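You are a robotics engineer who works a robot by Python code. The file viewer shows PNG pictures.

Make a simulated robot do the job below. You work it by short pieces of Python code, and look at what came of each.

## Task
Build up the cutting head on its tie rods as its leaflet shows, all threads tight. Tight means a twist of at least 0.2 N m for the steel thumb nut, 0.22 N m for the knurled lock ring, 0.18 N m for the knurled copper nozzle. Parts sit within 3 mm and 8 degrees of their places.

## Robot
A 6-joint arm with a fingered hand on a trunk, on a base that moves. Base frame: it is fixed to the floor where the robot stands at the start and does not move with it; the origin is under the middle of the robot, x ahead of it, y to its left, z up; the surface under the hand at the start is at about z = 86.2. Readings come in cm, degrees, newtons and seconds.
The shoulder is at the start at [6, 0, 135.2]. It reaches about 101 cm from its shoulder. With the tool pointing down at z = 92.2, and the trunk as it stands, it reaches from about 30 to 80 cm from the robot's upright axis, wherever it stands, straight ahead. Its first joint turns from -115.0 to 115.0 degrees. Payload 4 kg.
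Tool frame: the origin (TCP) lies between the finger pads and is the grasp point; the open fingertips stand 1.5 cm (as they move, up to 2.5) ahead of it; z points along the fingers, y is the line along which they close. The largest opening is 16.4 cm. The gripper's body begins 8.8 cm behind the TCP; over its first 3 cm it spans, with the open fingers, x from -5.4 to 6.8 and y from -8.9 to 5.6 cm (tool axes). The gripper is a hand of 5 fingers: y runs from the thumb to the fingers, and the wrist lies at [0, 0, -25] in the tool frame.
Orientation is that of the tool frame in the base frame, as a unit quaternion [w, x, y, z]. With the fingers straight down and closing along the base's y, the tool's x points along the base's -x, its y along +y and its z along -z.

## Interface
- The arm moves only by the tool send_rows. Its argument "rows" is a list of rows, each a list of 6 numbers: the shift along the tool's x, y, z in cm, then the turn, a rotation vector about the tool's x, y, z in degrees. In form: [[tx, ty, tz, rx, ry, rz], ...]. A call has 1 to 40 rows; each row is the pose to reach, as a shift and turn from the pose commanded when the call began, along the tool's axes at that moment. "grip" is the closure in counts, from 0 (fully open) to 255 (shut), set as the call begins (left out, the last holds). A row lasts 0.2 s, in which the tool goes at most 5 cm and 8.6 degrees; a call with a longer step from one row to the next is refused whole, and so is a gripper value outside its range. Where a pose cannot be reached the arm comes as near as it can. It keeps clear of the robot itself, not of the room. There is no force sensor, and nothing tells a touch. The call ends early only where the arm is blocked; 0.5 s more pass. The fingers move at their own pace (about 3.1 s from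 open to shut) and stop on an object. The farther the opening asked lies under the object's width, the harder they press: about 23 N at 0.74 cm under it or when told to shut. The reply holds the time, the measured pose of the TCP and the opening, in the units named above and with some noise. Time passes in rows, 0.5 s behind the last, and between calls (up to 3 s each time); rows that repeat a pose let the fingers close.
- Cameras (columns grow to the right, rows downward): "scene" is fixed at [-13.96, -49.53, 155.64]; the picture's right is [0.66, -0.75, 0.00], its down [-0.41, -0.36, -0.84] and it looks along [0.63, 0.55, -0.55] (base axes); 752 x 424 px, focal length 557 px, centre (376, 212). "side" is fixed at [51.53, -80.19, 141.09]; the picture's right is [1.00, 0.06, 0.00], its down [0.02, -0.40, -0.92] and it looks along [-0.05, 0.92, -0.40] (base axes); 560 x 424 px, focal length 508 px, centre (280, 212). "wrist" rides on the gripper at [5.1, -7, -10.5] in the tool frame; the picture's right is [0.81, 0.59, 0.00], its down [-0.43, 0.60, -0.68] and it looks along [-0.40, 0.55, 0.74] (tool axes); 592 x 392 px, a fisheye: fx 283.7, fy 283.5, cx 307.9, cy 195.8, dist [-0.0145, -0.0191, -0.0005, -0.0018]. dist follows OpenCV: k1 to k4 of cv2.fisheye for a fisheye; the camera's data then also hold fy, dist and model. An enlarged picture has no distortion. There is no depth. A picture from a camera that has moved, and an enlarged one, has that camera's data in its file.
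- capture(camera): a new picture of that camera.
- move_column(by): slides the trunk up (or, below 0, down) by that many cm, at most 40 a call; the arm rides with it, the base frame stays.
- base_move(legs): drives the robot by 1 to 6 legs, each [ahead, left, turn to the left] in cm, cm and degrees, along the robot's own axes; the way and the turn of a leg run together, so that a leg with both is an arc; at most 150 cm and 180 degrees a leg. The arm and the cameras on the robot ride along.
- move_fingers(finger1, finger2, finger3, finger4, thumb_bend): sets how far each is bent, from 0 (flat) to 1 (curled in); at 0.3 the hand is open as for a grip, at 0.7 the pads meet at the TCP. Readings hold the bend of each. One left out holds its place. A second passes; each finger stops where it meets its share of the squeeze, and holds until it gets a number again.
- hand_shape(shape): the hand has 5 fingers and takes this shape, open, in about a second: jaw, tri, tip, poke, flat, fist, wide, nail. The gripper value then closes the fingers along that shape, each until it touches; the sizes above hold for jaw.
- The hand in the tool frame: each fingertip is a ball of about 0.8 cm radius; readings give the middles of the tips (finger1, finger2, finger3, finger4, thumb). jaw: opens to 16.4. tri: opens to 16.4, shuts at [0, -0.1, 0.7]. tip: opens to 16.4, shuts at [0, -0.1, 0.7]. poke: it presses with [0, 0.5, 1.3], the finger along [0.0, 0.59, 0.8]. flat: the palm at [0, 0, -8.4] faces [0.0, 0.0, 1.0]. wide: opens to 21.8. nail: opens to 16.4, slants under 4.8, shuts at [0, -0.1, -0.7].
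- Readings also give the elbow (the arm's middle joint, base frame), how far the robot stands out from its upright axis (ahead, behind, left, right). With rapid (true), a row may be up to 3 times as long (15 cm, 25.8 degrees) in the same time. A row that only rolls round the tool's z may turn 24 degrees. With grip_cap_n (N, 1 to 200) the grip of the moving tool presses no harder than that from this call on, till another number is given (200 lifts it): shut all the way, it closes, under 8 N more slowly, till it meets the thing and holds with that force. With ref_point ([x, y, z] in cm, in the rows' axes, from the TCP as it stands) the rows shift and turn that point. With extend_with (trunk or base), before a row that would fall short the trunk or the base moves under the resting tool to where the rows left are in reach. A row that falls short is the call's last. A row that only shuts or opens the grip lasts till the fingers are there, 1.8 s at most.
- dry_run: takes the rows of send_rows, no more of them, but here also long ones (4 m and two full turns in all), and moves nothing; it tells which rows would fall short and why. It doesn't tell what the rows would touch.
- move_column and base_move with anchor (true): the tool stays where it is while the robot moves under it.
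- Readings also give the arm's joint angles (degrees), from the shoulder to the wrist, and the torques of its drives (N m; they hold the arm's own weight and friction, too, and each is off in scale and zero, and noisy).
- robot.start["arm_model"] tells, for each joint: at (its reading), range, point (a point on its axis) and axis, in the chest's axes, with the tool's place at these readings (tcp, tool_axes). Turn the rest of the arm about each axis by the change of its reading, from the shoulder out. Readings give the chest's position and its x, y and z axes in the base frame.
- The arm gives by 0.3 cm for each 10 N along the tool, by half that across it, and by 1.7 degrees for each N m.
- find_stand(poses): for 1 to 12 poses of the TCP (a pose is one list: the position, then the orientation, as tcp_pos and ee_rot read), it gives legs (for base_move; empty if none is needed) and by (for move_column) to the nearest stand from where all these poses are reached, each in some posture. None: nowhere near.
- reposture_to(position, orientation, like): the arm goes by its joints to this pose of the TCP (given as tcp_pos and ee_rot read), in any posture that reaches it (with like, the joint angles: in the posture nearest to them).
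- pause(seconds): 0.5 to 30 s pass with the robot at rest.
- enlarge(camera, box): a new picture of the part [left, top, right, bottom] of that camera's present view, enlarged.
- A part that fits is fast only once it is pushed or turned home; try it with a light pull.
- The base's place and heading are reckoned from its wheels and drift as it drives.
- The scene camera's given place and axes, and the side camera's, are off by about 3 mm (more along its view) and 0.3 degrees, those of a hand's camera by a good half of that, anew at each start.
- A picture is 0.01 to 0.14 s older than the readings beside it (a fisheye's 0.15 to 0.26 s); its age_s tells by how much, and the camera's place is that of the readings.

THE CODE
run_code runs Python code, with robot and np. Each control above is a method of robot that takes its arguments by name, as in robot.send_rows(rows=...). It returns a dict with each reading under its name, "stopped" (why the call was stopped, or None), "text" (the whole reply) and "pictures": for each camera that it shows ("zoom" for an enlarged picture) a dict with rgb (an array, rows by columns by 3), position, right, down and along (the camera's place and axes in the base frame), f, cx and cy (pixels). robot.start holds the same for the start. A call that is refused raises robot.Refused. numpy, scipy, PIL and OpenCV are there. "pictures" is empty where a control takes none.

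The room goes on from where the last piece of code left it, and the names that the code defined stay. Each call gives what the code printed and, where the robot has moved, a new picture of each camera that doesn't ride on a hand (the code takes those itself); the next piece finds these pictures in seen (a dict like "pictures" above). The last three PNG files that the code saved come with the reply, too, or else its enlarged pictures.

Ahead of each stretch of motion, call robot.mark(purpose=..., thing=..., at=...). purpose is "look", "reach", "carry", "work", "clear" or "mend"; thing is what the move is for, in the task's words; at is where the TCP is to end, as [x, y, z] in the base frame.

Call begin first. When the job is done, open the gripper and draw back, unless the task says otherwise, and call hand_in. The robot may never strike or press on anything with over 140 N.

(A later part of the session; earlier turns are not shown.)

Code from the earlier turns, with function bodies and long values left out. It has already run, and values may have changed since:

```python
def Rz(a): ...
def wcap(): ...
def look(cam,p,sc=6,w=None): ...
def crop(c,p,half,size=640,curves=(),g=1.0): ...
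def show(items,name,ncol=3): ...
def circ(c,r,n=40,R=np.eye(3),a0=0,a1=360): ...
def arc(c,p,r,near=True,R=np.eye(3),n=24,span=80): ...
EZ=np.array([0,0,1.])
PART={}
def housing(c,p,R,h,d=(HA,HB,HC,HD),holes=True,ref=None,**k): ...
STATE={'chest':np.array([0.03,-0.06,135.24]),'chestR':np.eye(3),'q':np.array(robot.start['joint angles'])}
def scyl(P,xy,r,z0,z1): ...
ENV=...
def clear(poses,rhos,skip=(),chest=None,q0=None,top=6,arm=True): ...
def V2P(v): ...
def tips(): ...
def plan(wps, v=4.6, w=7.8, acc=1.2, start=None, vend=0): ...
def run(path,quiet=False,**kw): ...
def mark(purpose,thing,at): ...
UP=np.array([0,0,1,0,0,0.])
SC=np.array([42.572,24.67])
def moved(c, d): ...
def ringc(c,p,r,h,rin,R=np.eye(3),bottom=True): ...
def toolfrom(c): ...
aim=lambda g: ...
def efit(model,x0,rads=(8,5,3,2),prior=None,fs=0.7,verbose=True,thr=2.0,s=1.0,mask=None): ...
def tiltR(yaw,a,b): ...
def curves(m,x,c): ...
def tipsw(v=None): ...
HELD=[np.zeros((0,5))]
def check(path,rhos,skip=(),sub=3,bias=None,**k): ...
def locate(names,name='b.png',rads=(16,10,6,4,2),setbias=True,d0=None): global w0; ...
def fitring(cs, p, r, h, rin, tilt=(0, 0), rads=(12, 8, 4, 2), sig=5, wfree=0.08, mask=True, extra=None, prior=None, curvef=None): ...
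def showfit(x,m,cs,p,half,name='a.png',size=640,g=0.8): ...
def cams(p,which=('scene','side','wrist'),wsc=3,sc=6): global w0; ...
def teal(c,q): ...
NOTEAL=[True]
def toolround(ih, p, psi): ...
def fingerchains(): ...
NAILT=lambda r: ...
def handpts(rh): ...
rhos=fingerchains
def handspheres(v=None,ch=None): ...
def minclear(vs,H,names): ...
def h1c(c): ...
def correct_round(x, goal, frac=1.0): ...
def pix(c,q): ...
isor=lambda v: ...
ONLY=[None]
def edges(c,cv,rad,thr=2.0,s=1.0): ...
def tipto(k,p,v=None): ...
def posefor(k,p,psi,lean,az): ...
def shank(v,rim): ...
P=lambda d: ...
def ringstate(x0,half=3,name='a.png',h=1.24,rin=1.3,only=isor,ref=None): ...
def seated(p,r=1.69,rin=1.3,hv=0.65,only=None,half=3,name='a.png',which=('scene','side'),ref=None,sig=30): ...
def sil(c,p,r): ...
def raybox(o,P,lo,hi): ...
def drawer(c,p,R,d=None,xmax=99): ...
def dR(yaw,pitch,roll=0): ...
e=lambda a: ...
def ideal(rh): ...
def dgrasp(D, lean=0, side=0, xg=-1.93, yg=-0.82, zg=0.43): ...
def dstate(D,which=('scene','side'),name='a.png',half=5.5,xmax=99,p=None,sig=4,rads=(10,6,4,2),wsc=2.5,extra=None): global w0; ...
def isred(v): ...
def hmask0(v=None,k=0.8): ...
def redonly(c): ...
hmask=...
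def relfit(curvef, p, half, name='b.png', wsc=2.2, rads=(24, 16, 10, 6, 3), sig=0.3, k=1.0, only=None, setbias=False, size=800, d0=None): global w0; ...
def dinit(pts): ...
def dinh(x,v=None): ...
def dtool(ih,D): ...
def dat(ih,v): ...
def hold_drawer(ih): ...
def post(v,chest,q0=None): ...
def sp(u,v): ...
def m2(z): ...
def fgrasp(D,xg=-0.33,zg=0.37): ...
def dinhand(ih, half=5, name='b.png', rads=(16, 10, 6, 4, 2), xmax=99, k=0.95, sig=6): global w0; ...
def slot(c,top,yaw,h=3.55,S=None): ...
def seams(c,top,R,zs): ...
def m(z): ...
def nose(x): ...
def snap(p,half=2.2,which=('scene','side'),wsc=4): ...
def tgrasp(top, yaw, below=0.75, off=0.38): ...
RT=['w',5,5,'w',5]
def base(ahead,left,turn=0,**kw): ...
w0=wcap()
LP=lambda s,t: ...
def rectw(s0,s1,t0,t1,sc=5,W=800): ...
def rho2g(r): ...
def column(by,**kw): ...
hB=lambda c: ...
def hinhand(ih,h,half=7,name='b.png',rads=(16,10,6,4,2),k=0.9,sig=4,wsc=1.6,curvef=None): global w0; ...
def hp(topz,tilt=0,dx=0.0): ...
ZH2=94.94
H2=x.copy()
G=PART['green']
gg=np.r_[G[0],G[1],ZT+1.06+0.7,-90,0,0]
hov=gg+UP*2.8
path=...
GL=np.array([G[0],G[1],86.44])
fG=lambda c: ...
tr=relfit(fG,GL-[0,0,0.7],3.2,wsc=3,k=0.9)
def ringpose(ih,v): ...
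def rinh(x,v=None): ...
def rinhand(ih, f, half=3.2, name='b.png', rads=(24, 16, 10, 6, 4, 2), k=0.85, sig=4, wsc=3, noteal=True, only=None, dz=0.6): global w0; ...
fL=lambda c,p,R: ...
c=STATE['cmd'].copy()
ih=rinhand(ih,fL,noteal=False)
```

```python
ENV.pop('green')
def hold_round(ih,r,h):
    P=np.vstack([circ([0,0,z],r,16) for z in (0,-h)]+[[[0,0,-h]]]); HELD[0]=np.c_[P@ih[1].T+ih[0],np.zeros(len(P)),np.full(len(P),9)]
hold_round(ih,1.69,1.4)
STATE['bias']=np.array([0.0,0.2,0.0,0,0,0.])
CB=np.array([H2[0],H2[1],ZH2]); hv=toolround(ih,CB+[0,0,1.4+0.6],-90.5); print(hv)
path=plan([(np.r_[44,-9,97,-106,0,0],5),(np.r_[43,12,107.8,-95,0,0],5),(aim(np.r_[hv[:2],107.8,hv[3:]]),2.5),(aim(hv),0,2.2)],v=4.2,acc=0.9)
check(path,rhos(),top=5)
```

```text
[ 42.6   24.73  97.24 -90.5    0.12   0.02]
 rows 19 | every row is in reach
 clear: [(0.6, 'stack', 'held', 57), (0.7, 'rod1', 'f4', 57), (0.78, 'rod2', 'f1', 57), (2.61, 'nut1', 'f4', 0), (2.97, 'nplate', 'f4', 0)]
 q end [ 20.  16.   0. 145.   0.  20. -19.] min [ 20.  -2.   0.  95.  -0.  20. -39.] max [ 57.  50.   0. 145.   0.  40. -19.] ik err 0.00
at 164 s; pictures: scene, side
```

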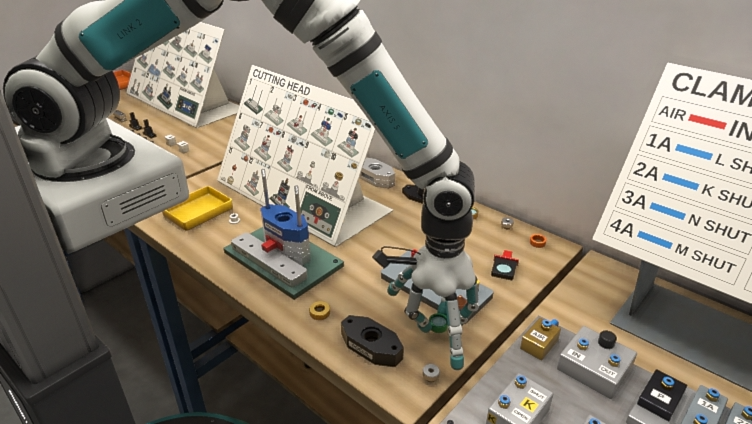

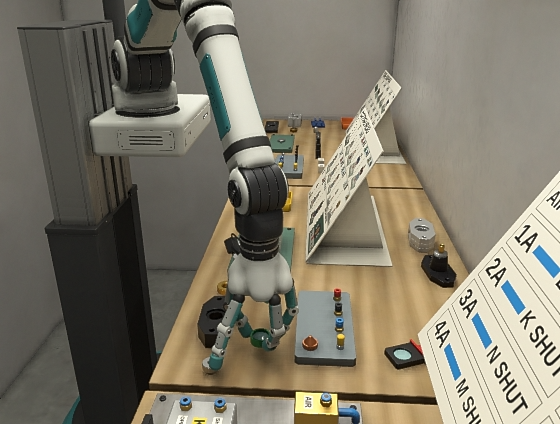

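```python
r=run(path); print(tips())
def overseat(ih,f,hc,ref,half=3.6,noteal=True,only=None,dz=0.8,rads=(14,10,6,4,2),name='a.png',usew=True,k=0.85):
    # a held round part and its seat, in all three cameras; hc(c): curves of the fixed part below
    global w0
    w0=wcap(); D=ringpose(ih,STATE['cmd']+STATE['bias']); p=D[:3]-[0,0,dz]; v0=toolfrom(w0)
    cs=[look(n,p,sc=6) for n in ('scene','side')]; cw=look('wrist',p,sc=1.8,w=w0); cz=look('wrist',p,sc=3,w=w0)
    d0=STATE['cmd'][:3]+STATE['bias'][:3]-v0[:3]
    def m(x):
        R=tiltR(0,x[3],x[4]); out=[(c,cv) for c in cs for cv in f(c,x[:3],R)]
        if usew:
            a=moved(cz,np.r_[x[5:8],0,0,0]); b=moved(cw,np.r_[x[5:8],0,0,0]); out+=[(a,cv) for cv in f(a,x[:3],R)]+[(b,cv) for cv in hc(b)]
        return out
    NOTEAL[0]=noteal; ONLY[0]=only
    try: x=efit(m,np.r_[D,d0],rads=rads,prior=lambda x:np.r_[(x[:3]-D[:3])/0.5,(x[3:5]-D[3:5])/2,(x[5:8]-d0)/0.3],mask=hmask(k=k))
    finally: NOTEAL[0]=True; ONLY[0]=None
    true=v0[:3]+x[5:8]; print('  part',(x[:3]-ref).round(3),'tilt',x[3:5],'| hand true-cmd',true-STATE['cmd'][:3])
    M=m(x); a=moved(cz,np.r_[x[5:8],0,0,0])
    show([crop(c,p,half,640,curves=f(c,x[:3],tiltR(0,x[3],x[4]))+hc(c),g=0.75) for c in cs+[a]],name); return x
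hc2=lambda c:housing(c,H2[:3],Rz(H2[3]),2.98,bottom=False)
ih=rinhand(ih,fL,noteal=False,name=None,rads=(10,6,4,2))
x=overseat(ih,fL,hc2,CB+[0,0,1.4],noteal=False)
```

```text
t 168.8 stopped None | meas [ 42.54  24.41  97.28 -90.65   0.24   0.41] off [-0.06 -0.12  0.04 -0.15  0.13  0.39] | w 2.87 bend [0.27, 0.63, 0.63, 0.27, 0.63]
   q [20.4, 15.6, 0.0, 144.6, 0.3, 20.2, -20.2] tq [0.2, -12.72, 0.31, -2.68, 0.31, 0.11, -0.04]
[[   9.42    2.26    2.3     9.4     2.18]
 [ -17.8    51.3   125.97 -161.83  -91.58]
 [   0.51    0.6     0.74    0.5     0.65]]
  fit: n 75 of 98 med 0.37 in1px 0.92
  tips on part: r [9.43 2.25 2.29 9.39 2.19] z [-0.55 -0.41 -0.48 -0.09 -0.45] 
  in an upright hand: [ 0.01 -0.02 -0.21  1.46  0.48]
  fit: n 271 of 444 med 0.43 in1px 0.83
  part [-0.    0.13  0.55] tilt [1.45 0.24] | hand true-cmd [-0.1   0.34 -0.03]
at 169 s; pictures: scene, side, a.png
```

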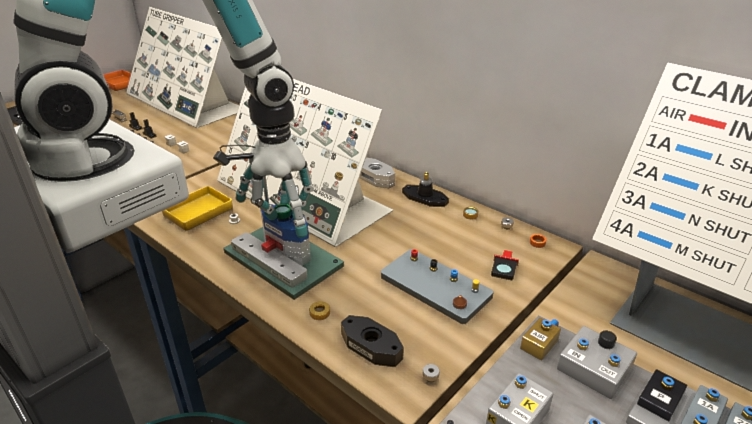

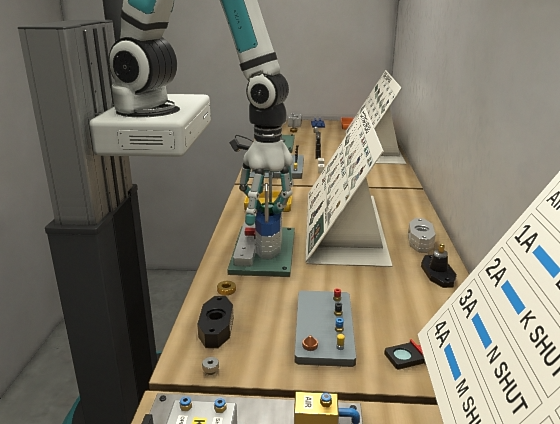

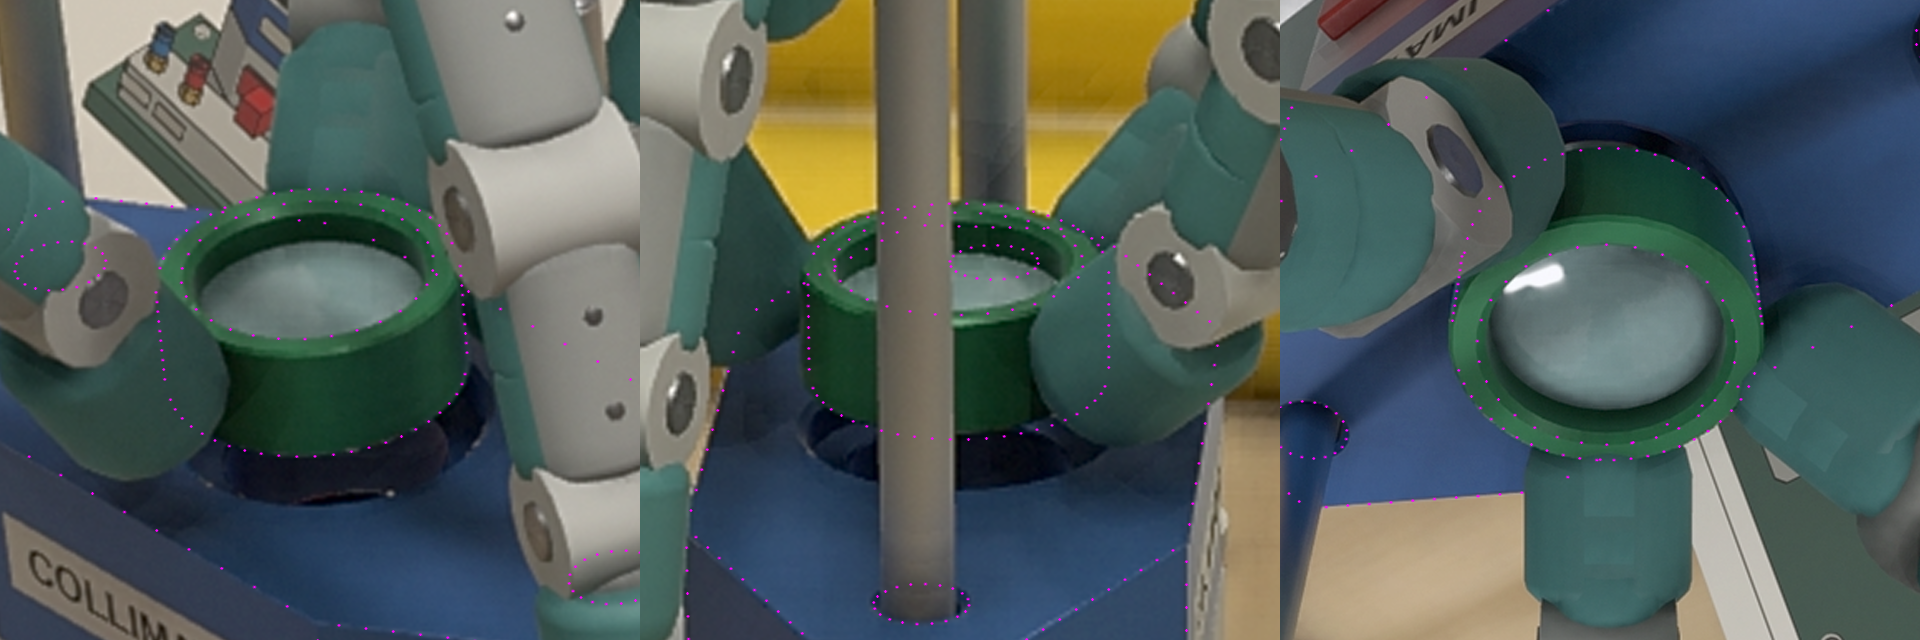

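```python
c=STATE['cmd'].copy()
r=run([c+[0,-0.12,-0.2,0,0,0],c+[0,-0.16,-0.42,0,0,0]])
STATE['bias']=np.array([-0.05,0.3,0.0,0,0,0.])
x=overseat(ih,fL,hc2,CB+[0,0,1.4],noteal=False,rads=(10,6,4,2))
```

```text
t 169.7 stopped None | meas [ 42.44  24.41  96.76 -90.65   0.24   0.41] off [-0.16  0.04 -0.06 -0.15  0.13  0.39] | w 2.85 bend [0.27, 0.63, 0.63, 0.27, 0.63]
   q [20.6, 16.6, 0.0, 144.4, 0.2, 19.4, -20.3] tq [0.13, -13.36, 0.28, -2.47, 0.12, 0.1, -0.05]
  fit: n 289 of 444 med 0.34 in1px 0.88
  part [-0.07 -0.13  0.14] tilt [1.37 0.65] | hand true-cmd [-0.1   0.2  -0.12]
at 170 s; pictures: scene, side, a.png
```

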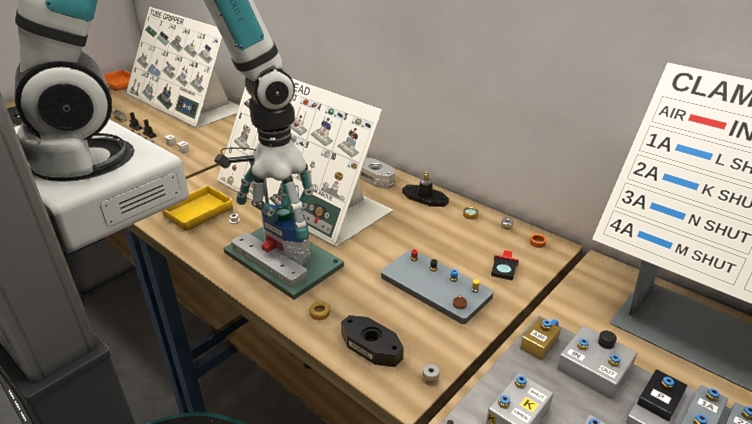

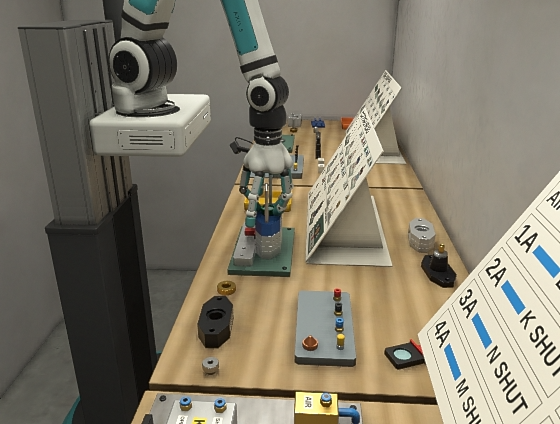

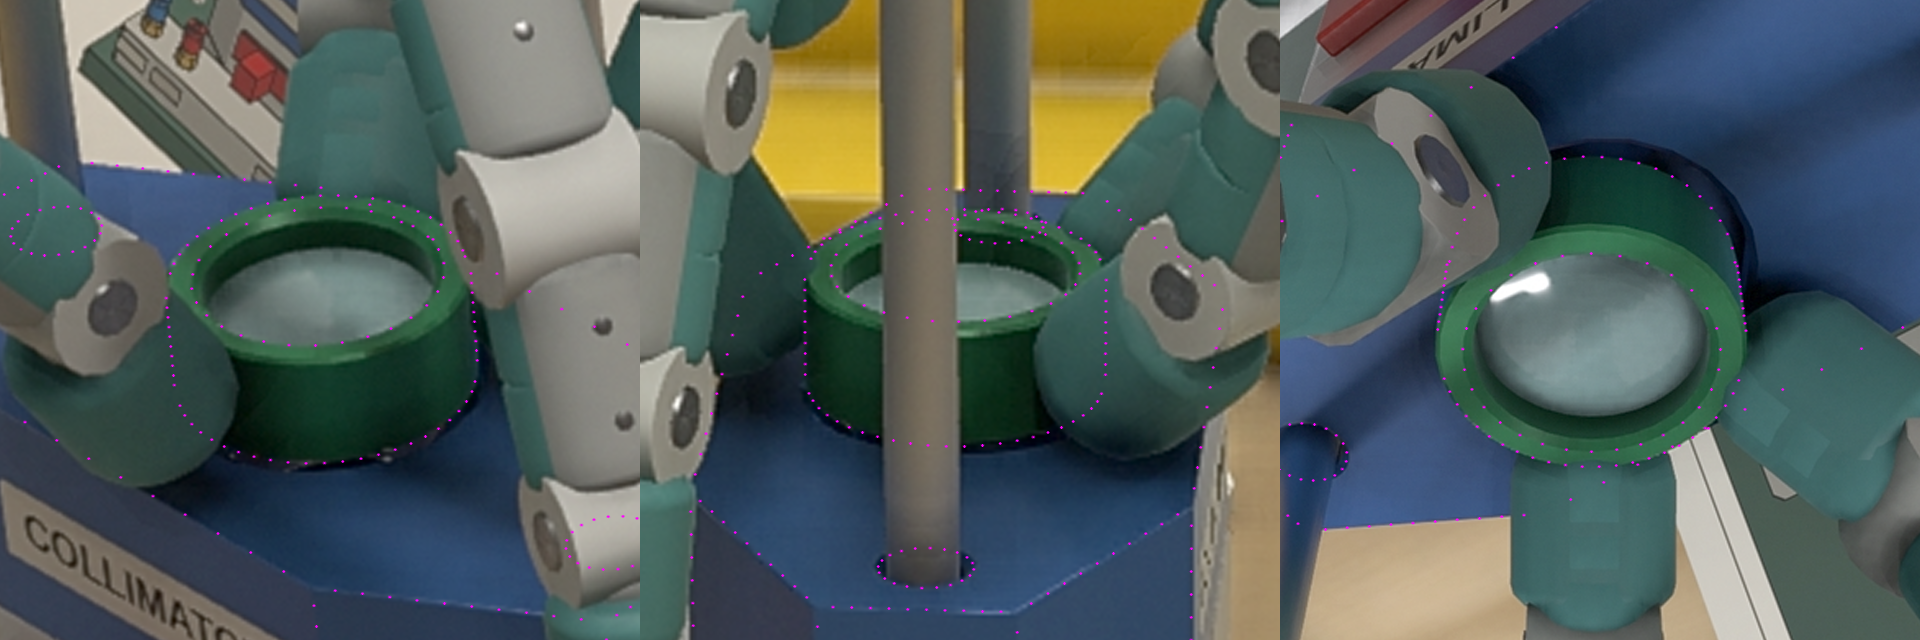

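```python
c=STATE['cmd'].copy()
r=run([c+[0.07,0.08,-0.03,0,0,0],c+[0.08,0.08,-0.12,0,0,0],c+[0.08,0.08,-0.27,0,0,0],c+[0.08,0.08,-0.42,0,0,0]]); print(tips())
fLt=lambda c,p,R:ringc(c,p,1.69,1.0,1.4,R,bottom=False)
x=overseat(ih,fLt,hc2,CB+[0,0,1.4],noteal=False,rads=(10,6,4,2))
```

```text
t 170.9 stopped None | meas [ 42.64  24.43  96.59 -90.65   0.08   0.08] off [-0.04 -0.02  0.19 -0.15 -0.04  0.06] | w 2.85 bend [0.27, 0.63, 0.63, 0.27, 0.63]
   q [20.4, 17.1, 0.0, 144.1, 0.1, 18.9, -20.0] tq [-0.97, -12.07, 0.01, -1.4, 0.11, 0.2, 0.06]
[[   9.42    2.17    2.18    9.4     2.18]
 [ -17.8    55.14  126.61 -161.83  -91.58]
 [   0.51    0.71    0.68    0.5     0.65]]
  fit: n 226 of 372 med 0.45 in1px 0.78
  part [ 0.2  -0.14 -0.17] tilt [-0.24  1.73] | hand true-cmd [0.03 0.14 0.07]
at 171 s; pictures: scene, side, a.png
```

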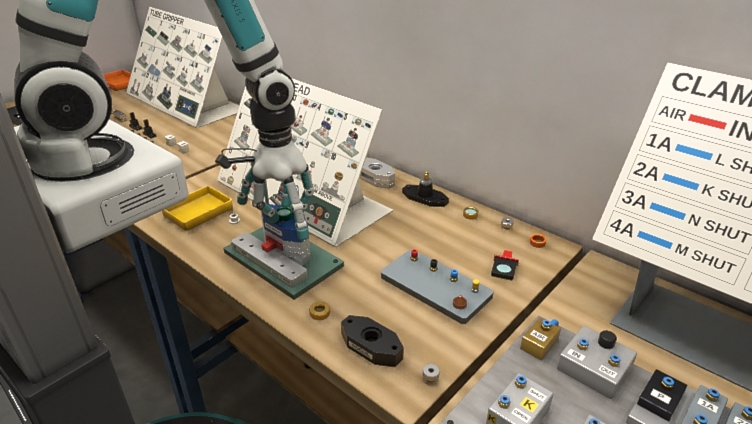

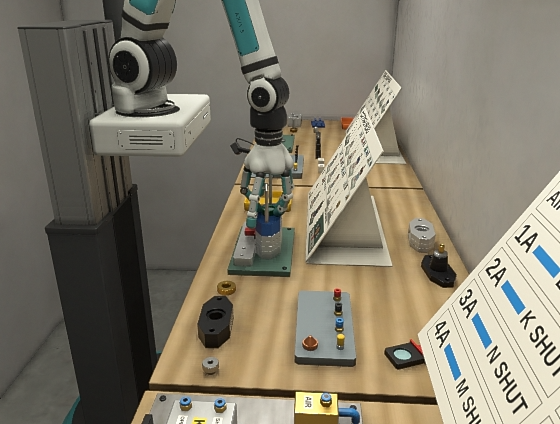

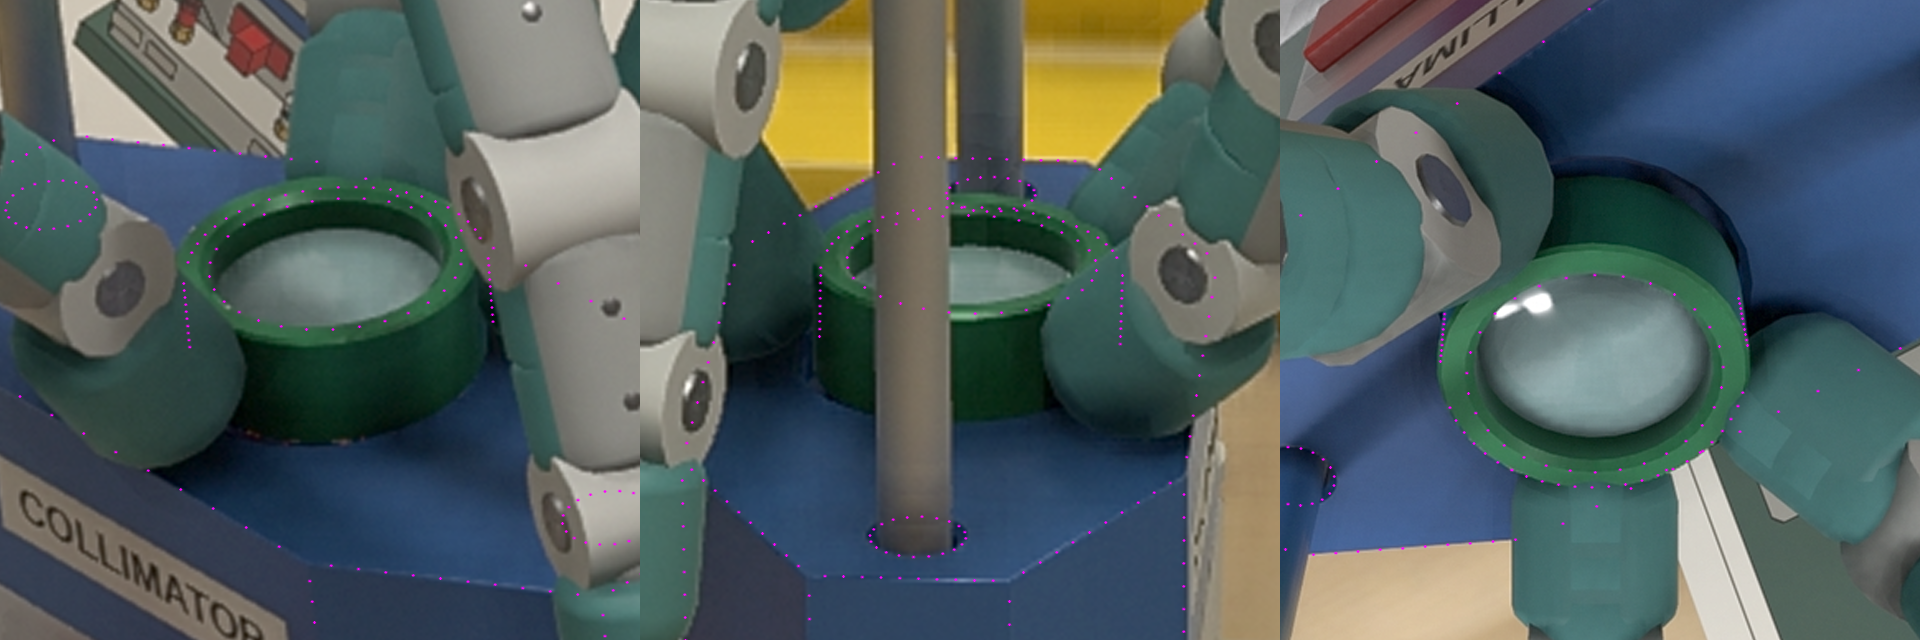

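```python
STATE['bias']=np.array([0.0,0.18,0.17,0,0,0.])
x=overseat(ih,fL,lambda c:hc2(c)+[circ(CB,1.85,60)],CB+[0,0,1.4],noteal=False,rads=(8,6,4,2),half=2.6)
```

```text
fit: n 296 of 504 med 0.40 in1px 0.82
  part [ 0.1  -0.09 -0.06] tilt [0.97 0.37] | hand true-cmd [0.03 0.15 0.08]
at 171 s; pictures: a.png
```

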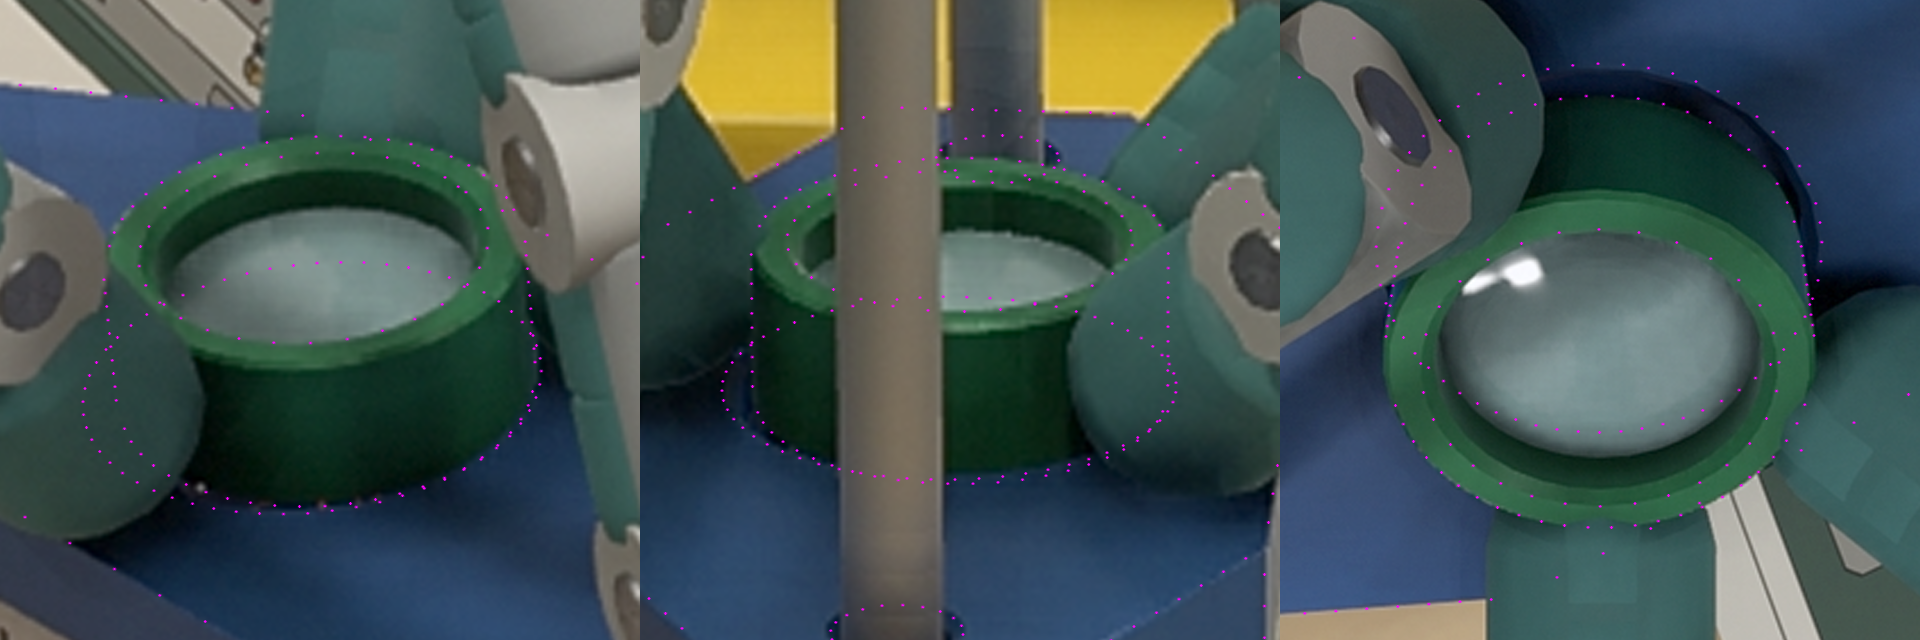

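```python
c=STATE['cmd'].copy()
r=run([c+[-0.08,0.07,0,0,0,0],c+[-0.15,0.13,0,0,0,0]]); print(tips())
STATE['bias']=np.array([0.05,0.15,0.1,0,0,0.])
x=overseat(ih,lambda c,p,R:ringc(c,p,1.69,1.2,1.4,R,bottom=False),lambda c:hc2(c)+[circ(CB,1.85,60)],CB+[0,0,1.4],noteal=False,rads=(8,6,4,2),half=2.6)
```

```text
t 171.7 stopped None | meas [ 42.68  24.56  96.6  -90.65  -0.16  -0.  ] off [ 0.15 -0.02  0.2  -0.15 -0.28 -0.02] | w 2.81 bend [0.27, 0.63, 0.63, 0.27, 0.63]
   q [20.2, 16.9, 0.0, 144.6, -0.2, 18.4, -19.5] tq [-0.66, -11.83, 0.14, -1.22, 0.1, 0.33, 0.01]
[[   9.42    2.17    2.18    9.4     2.18]
 [ -17.8    55.14  126.61 -161.83  -91.58]
 [   0.51    0.71    0.68    0.5     0.65]]
  fit: n 263 of 432 med 0.38 in1px 0.82
  part [ 0.   -0.04 -0.07] tilt [1.03 0.58] | hand true-cmd [0.08 0.07 0.06]
at 172 s; pictures: scene, side, a.png
```

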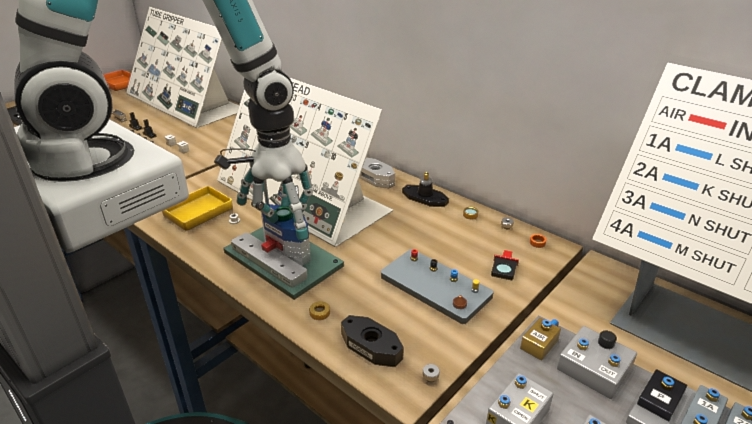

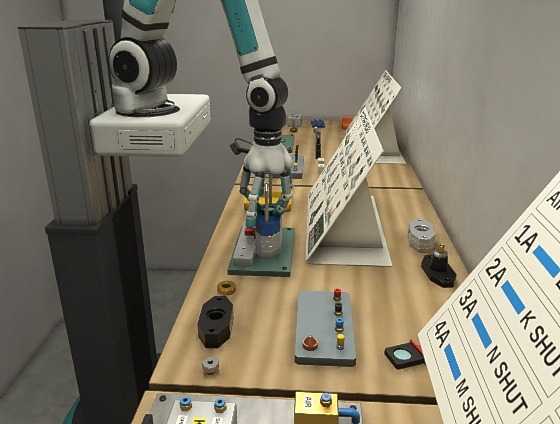

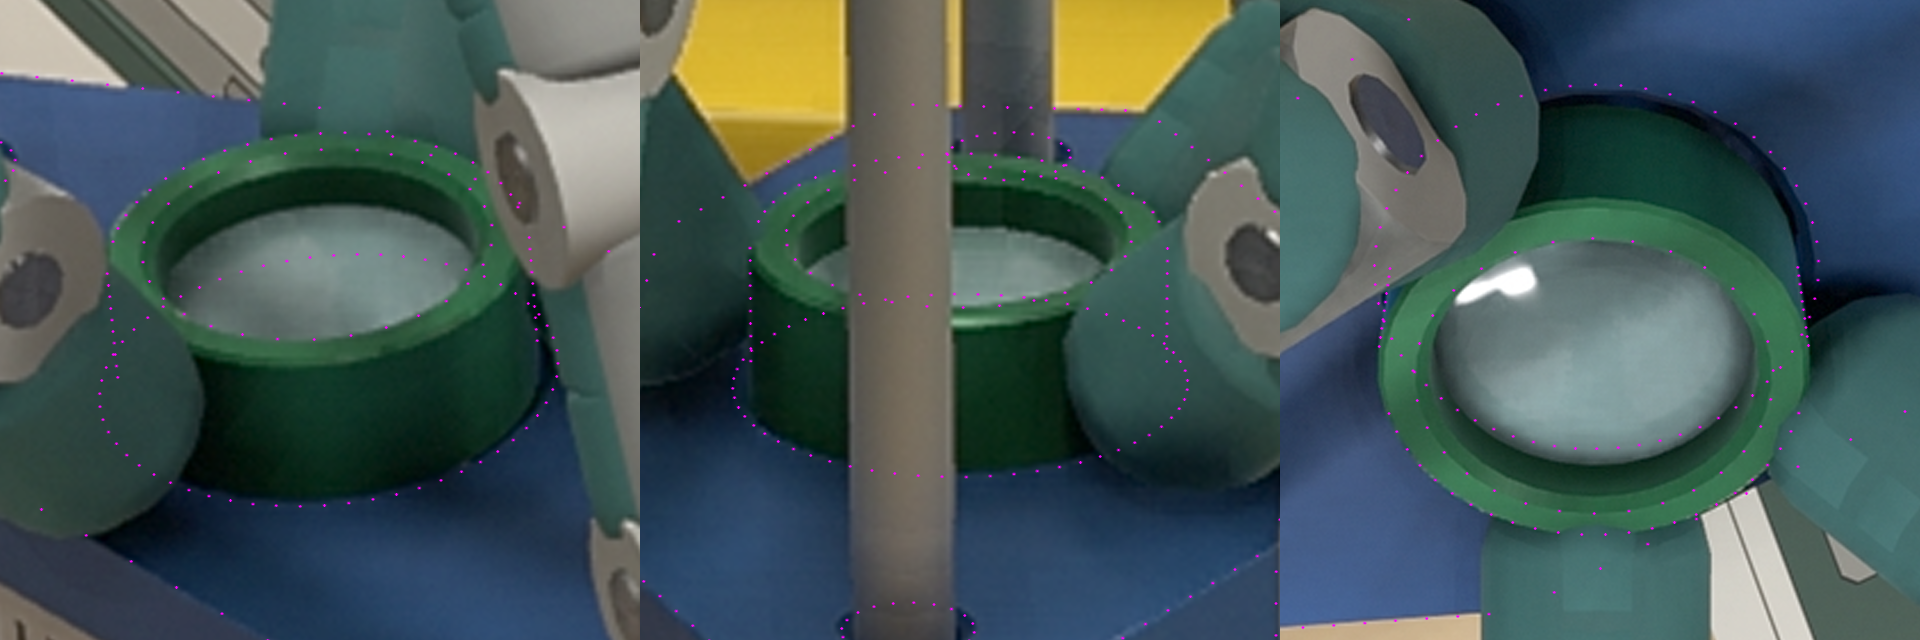

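```python
mark('clear','green lens',STATE['cmd']+UP*10)
r=run([STATE['cmd']+UP*0.13],grip=170); print(tips())
HELD[0]=np.zeros((0,5))
NOTEAL[0]=False
try: x=seated(CB+[0,0,1.0],rin=1.4,hv=0.8,ref=CB,which=('scene','side'),sig=10)
finally: NOTEAL[0]=True
```

```text
t 172.3 stopped None | meas [ 42.63  24.73  96.7  -90.65  -0.08   0.08] off [ 0.1   0.15  0.17 -0.15 -0.2   0.06] | w 3.01 bend [0.27, 0.62, 0.62, 0.27, 0.63]
   q [20.2, 16.8, 0.0, 144.6, -0.1, 18.6, -19.5] tq [-0.05, -11.21, 0.25, -2.09, 0.33, 0.2, -0.01]
[[   9.42    2.32    2.44    9.4     2.32]
 [ -17.8    52.34  125.65 -161.83  -88.52]
 [   0.51    0.74    0.73    0.5     0.68]]
  fit: n 59 of 148 med 0.51 in1px 0.78
top [-0.04 -0.22  1.03] tilt [-8.59  0.55]
at 173 s; pictures: scene, side, a.png
```

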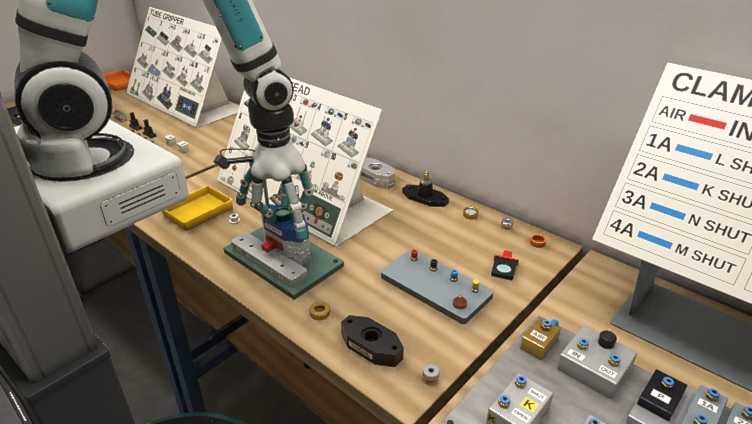

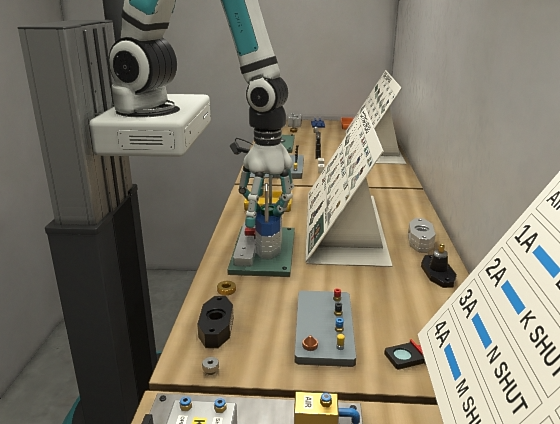

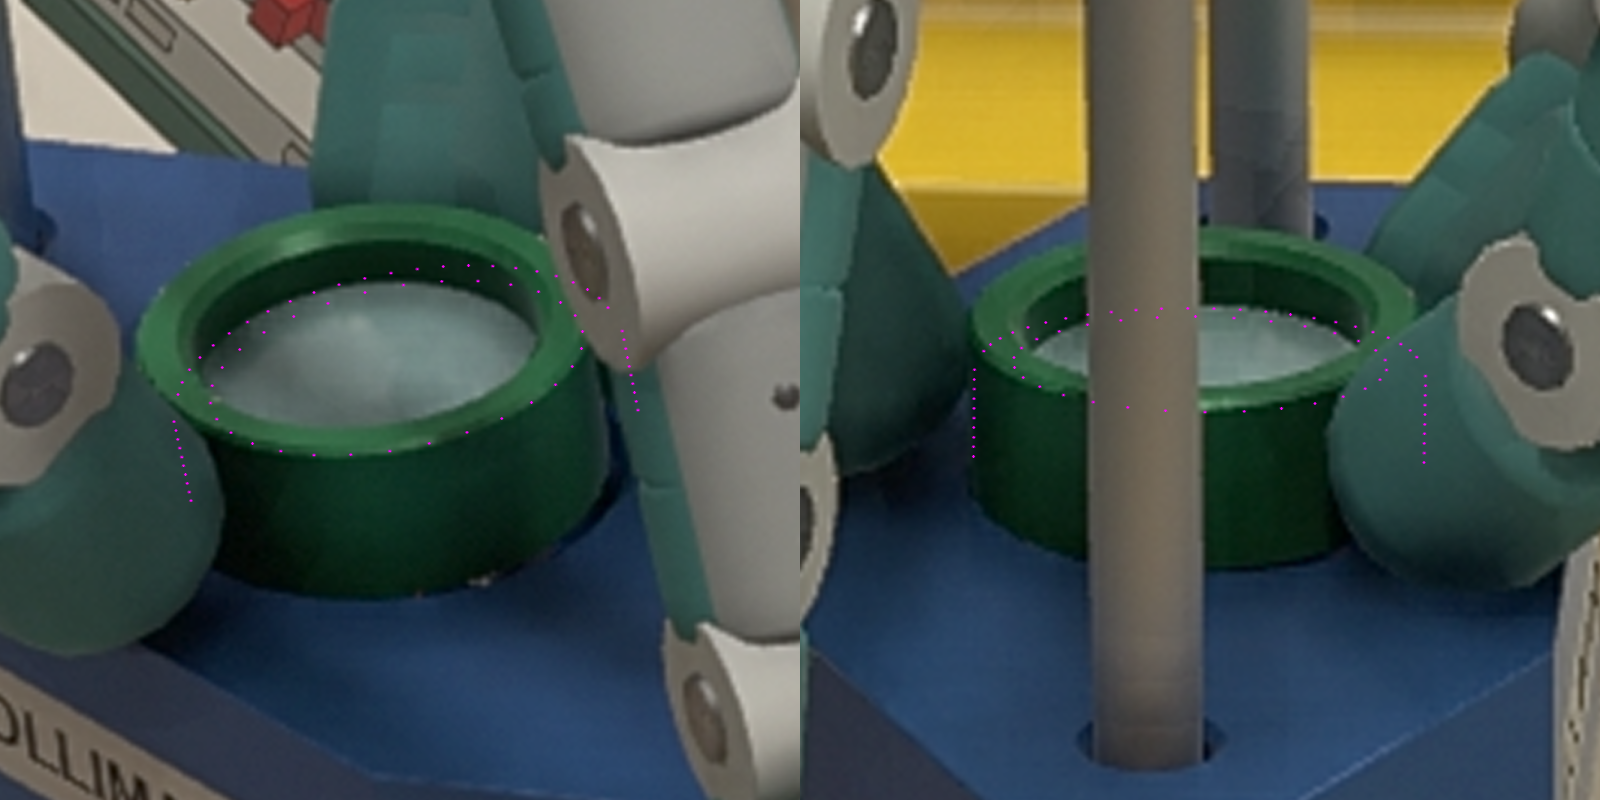

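```python
r=run([STATE['cmd']],grip=170); print(tips())
NOTEAL[0]=False
try: x=seated(CB+[0,0,1.0],rin=1.4,hv=0.8,ref=CB,which=('scene','side'),sig=10)
finally: NOTEAL[0]=True
```

```text
t 173.5 stopped None | meas [ 42.73  24.56  96.58 -90.65  -0.08   0.08] off [ 0.2  -0.02  0.05 -0.15 -0.2   0.06] | w 5.87 bend [0.0, 0.55, 0.55, 0.0, 0.57]
   q [20.2, 17.0, 0.0, 144.5, 0.0, 18.6, -19.7] tq [-0.02, -12.76, 0.16, -1.6, 0.12, 0.31, 0.04]
[[  11.9     3.93    3.97   11.72    3.51]
 [ -18.37   53.48  124.73 -162.48  -89.18]
 [  -1.15    0.62    0.72   -0.93    0.69]]
  fit: n 120 of 148 med 0.68 in1px 0.72
top [-0.02 -0.02  0.82] tilt [-2.97 -6.24]
at 174 s; pictures: scene, side, a.png
```

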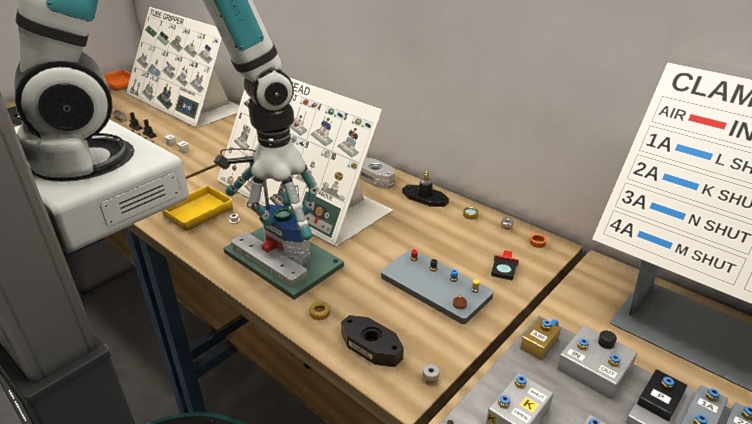

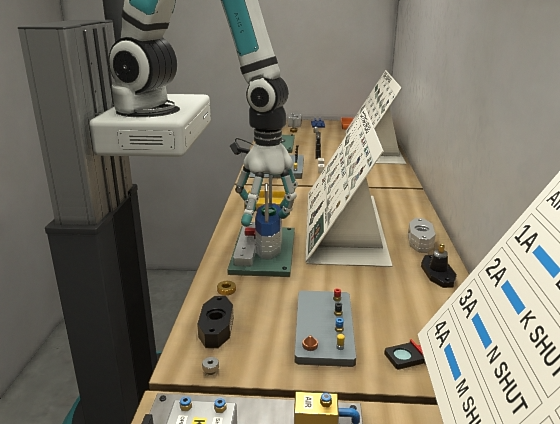

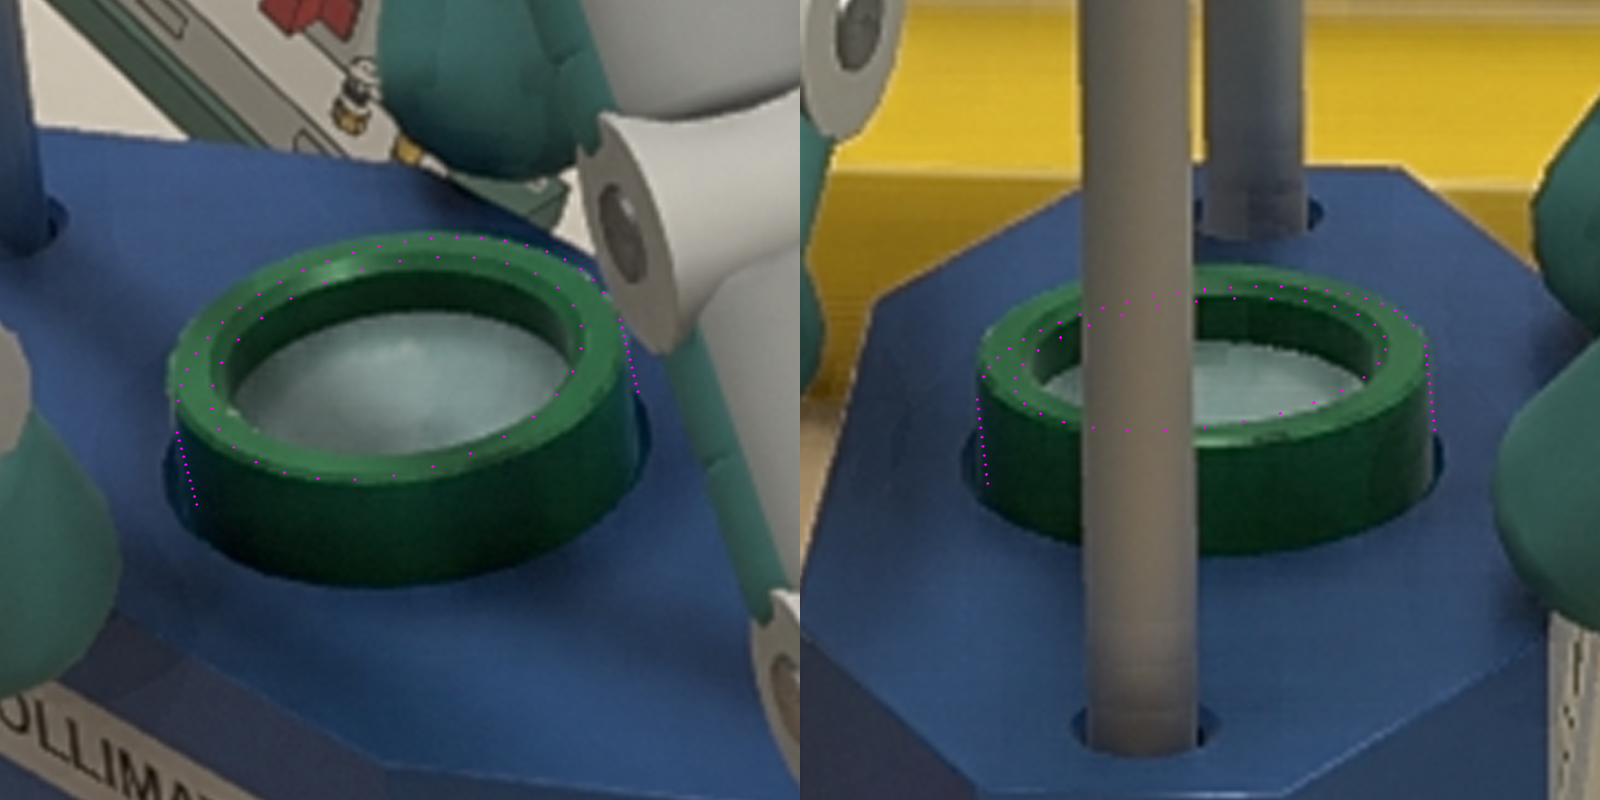

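```python
ENV['lens1']=lambda P:scyl(P,SC,1.72,ZH2,ZH2+1.02)
F_=PART['focus']; print(F_)
STATE['bias']=np.array([0.03,0.08,0.03,0,0,0.])
gf=tgrasp(F_[:3],F_[3],below=1.0); hov=gf+UP*3.3
c=STATE['cmd'].copy()
path=plan([(c+[0,0,4,0,0,0],2,2.5),(np.r_[42.6,23,106.3,-90,0,0],4),(np.r_[39,6,103,-89,0,0],8),(aim(gf+[0,1,8,0,0,0]),3.5),(aim(hov),0,2)],acc=1.0)
check(path,rhos(),top=4); check(path,RT,top=4)
clear([V2P(gf)],RT,q0=post(gf,STATE['chest'])); clear([V2P(gf)],[9.4,4,4,9.4,4],q0=post(gf,STATE['chest']))
```

```text
[35.34 -4.89 88.02  2.14  2.97  5.89  1.09  2.79  2.99]
 rows 14 | every row is in reach
 clear: [(0.19, 'stack', 'f3', 0), (0.63, 'rod1', 'f4', 0), (0.66, 'rod2', 'f1', 0), (1.01, 'lens1', 'thumb', 1)]
 q end [ 61.  39.   0. 116.   0.  25. -64.] min [ 20.   2.   0. 116.   0.  18. -64.] max [ 61.  39.   0. 145.   0.  35. -20.] ik err 0.00
 rows 14 | every row is in reach
 clear: [(0.69, 'rod1', 'f4', 0), (0.69, 'rod2', 'f1', 0), (0.71, 'stack', 'f3', 0), (2.02, 'focus', 'f3', 42)]
 q end [ 61.  39.   0. 116.   0.  25. -64.] min [ 20.   2.   0. 116.   0.  18. -64.] max [ 61.  39.   0. 145.   0.  35. -20.] ik err 0.00
 clear: [(0.83, 'focus', 'f3', 0), (1.18, 'table', 'f2', 0), (2.46, 'lock', 'f1', 0), (2.49, 'nut1', 'f4', 0), (5.85, 'nplate', 'f4', 0), (7.62, 'plate', 'f1', 0)]
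 q end [ 61.  44.   0. 115.   0.  21. -64.] min [ 61.  44.   0. 115.   0.  21. -64.] max [ 61.  44.   0. 115.   0.  21. -64.] ik err 0.00
 clear: [(0.02, 'focus', 'f2', 0), (1.18, 'table', 'f1', 0), (1.93, 'lock', 'f1', 0), (2.1, 'nut1', 'f4', 0), (7.69, 'nplate', 'f4', 0), (9.09, 'plate', 'f1', 0)]
 q end [ 61.  44.   0. 115.   0.  21. -64.] min [ 61.  44.   0. 115.   0.  21. -64.] max [ 61.  44.   0. 115.   0.  21. -64.] ik err 0.00
at 174 s; pictures: scene, side
```

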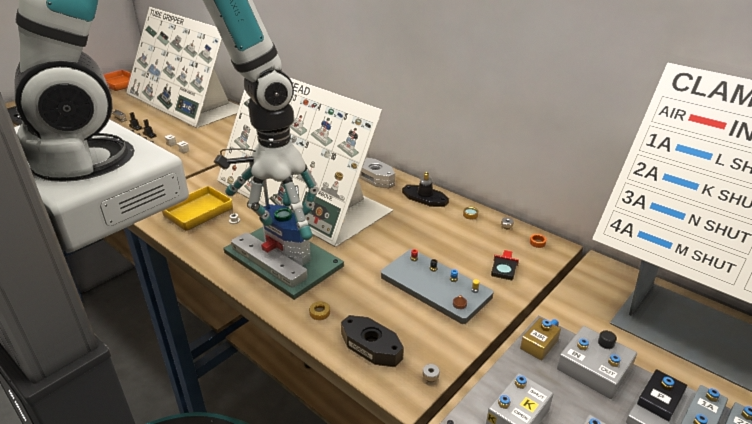

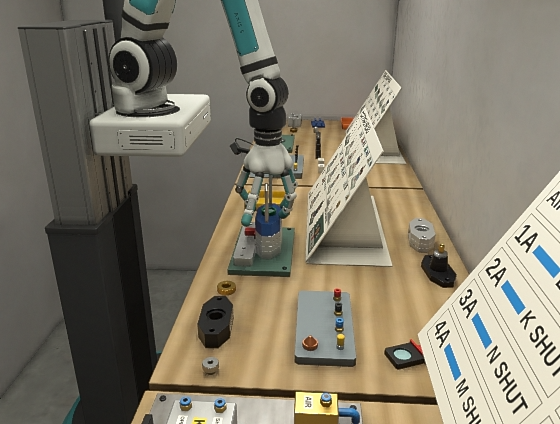

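```python
mark('reach','FOCUS housing',gf)
r=run(path,grip=124,grip_cap_n=25); print(tips())
NOTEAL[0]=False
try:
    cs=cams(CB+[0,0,1],which=('scene','side')); x,m=fitring(cs,CB+[0,0,0.95],1.69,0.7,1.3,sig=3,rads=(8,5,3,2),curvef=lambda c,q,R:ringc(c,q,1.69,0.7,1.3,R,bottom=False)+[arc(c,q-R[:,2]*0.06,1.69,True,R)])
finally: NOTEAL[0]=True
print('lens',x[:3]-CB,x[3:5]); showfit(x,m,cs,CB+[0,0,0.6],2.6,size=640); LENS1=x.copy()
hF=lambda c:housing(c,F_[:3],Rz(F_[3]),2.98)+[circ(F_[:3],1.85,30)]
tr=relfit(hF,F_[:3]-[0,0,1],7,wsc=1.7,k=0.9,rads=(16,10,6,3)); print((tipsw(tr)-F_[:3]).round(2))
```

```text
t 177.3 stopped None | meas [ 35.7   -4.93  91.01 -88.06   0.09   0.24] off [ 0.01  0.02  0.02 -0.19  0.09  0.24] | w 8.34 bend [0.0, 0.5, 0.49, 0.0, 0.5]
   q [61.3, 38.7, 0.0, 116.6, -0.3, 24.8, -63.0] tq [-0.97, -20.36, 0.05, -2.91, 0.17, -0.02, 0.07]
[[  11.9     4.93    5.04   11.75    4.96]
 [ -18.37   53.66  127.83 -162.15  -89.77]
 [  -1.15    0.68    0.75   -1.01    0.71]]
  fit: n 160 of 196 med 0.37 in1px 0.79
lens [-0.03 -0.02  0.94] [0.06 0.12]
  fit: n 172 of 200 med 0.29 in1px 0.91
  camera moved by [-0.02  0.   -0.21] true [ 35.69  -5.    90.97 -88.17  -0.     0.17] true-cmd [-0.   -0.05 -0.02 -0.3  -0.    0.17]
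[[ -3.76  11.05   4.11]
 [  4.22   2.93   2.26]
 [  4.42  -3.07   2.19]
 [ -2.89 -11.4    3.97]
 [ -4.61  -0.25   2.25]]
at 177 s; pictures: scene, side, a.png, b.png
```

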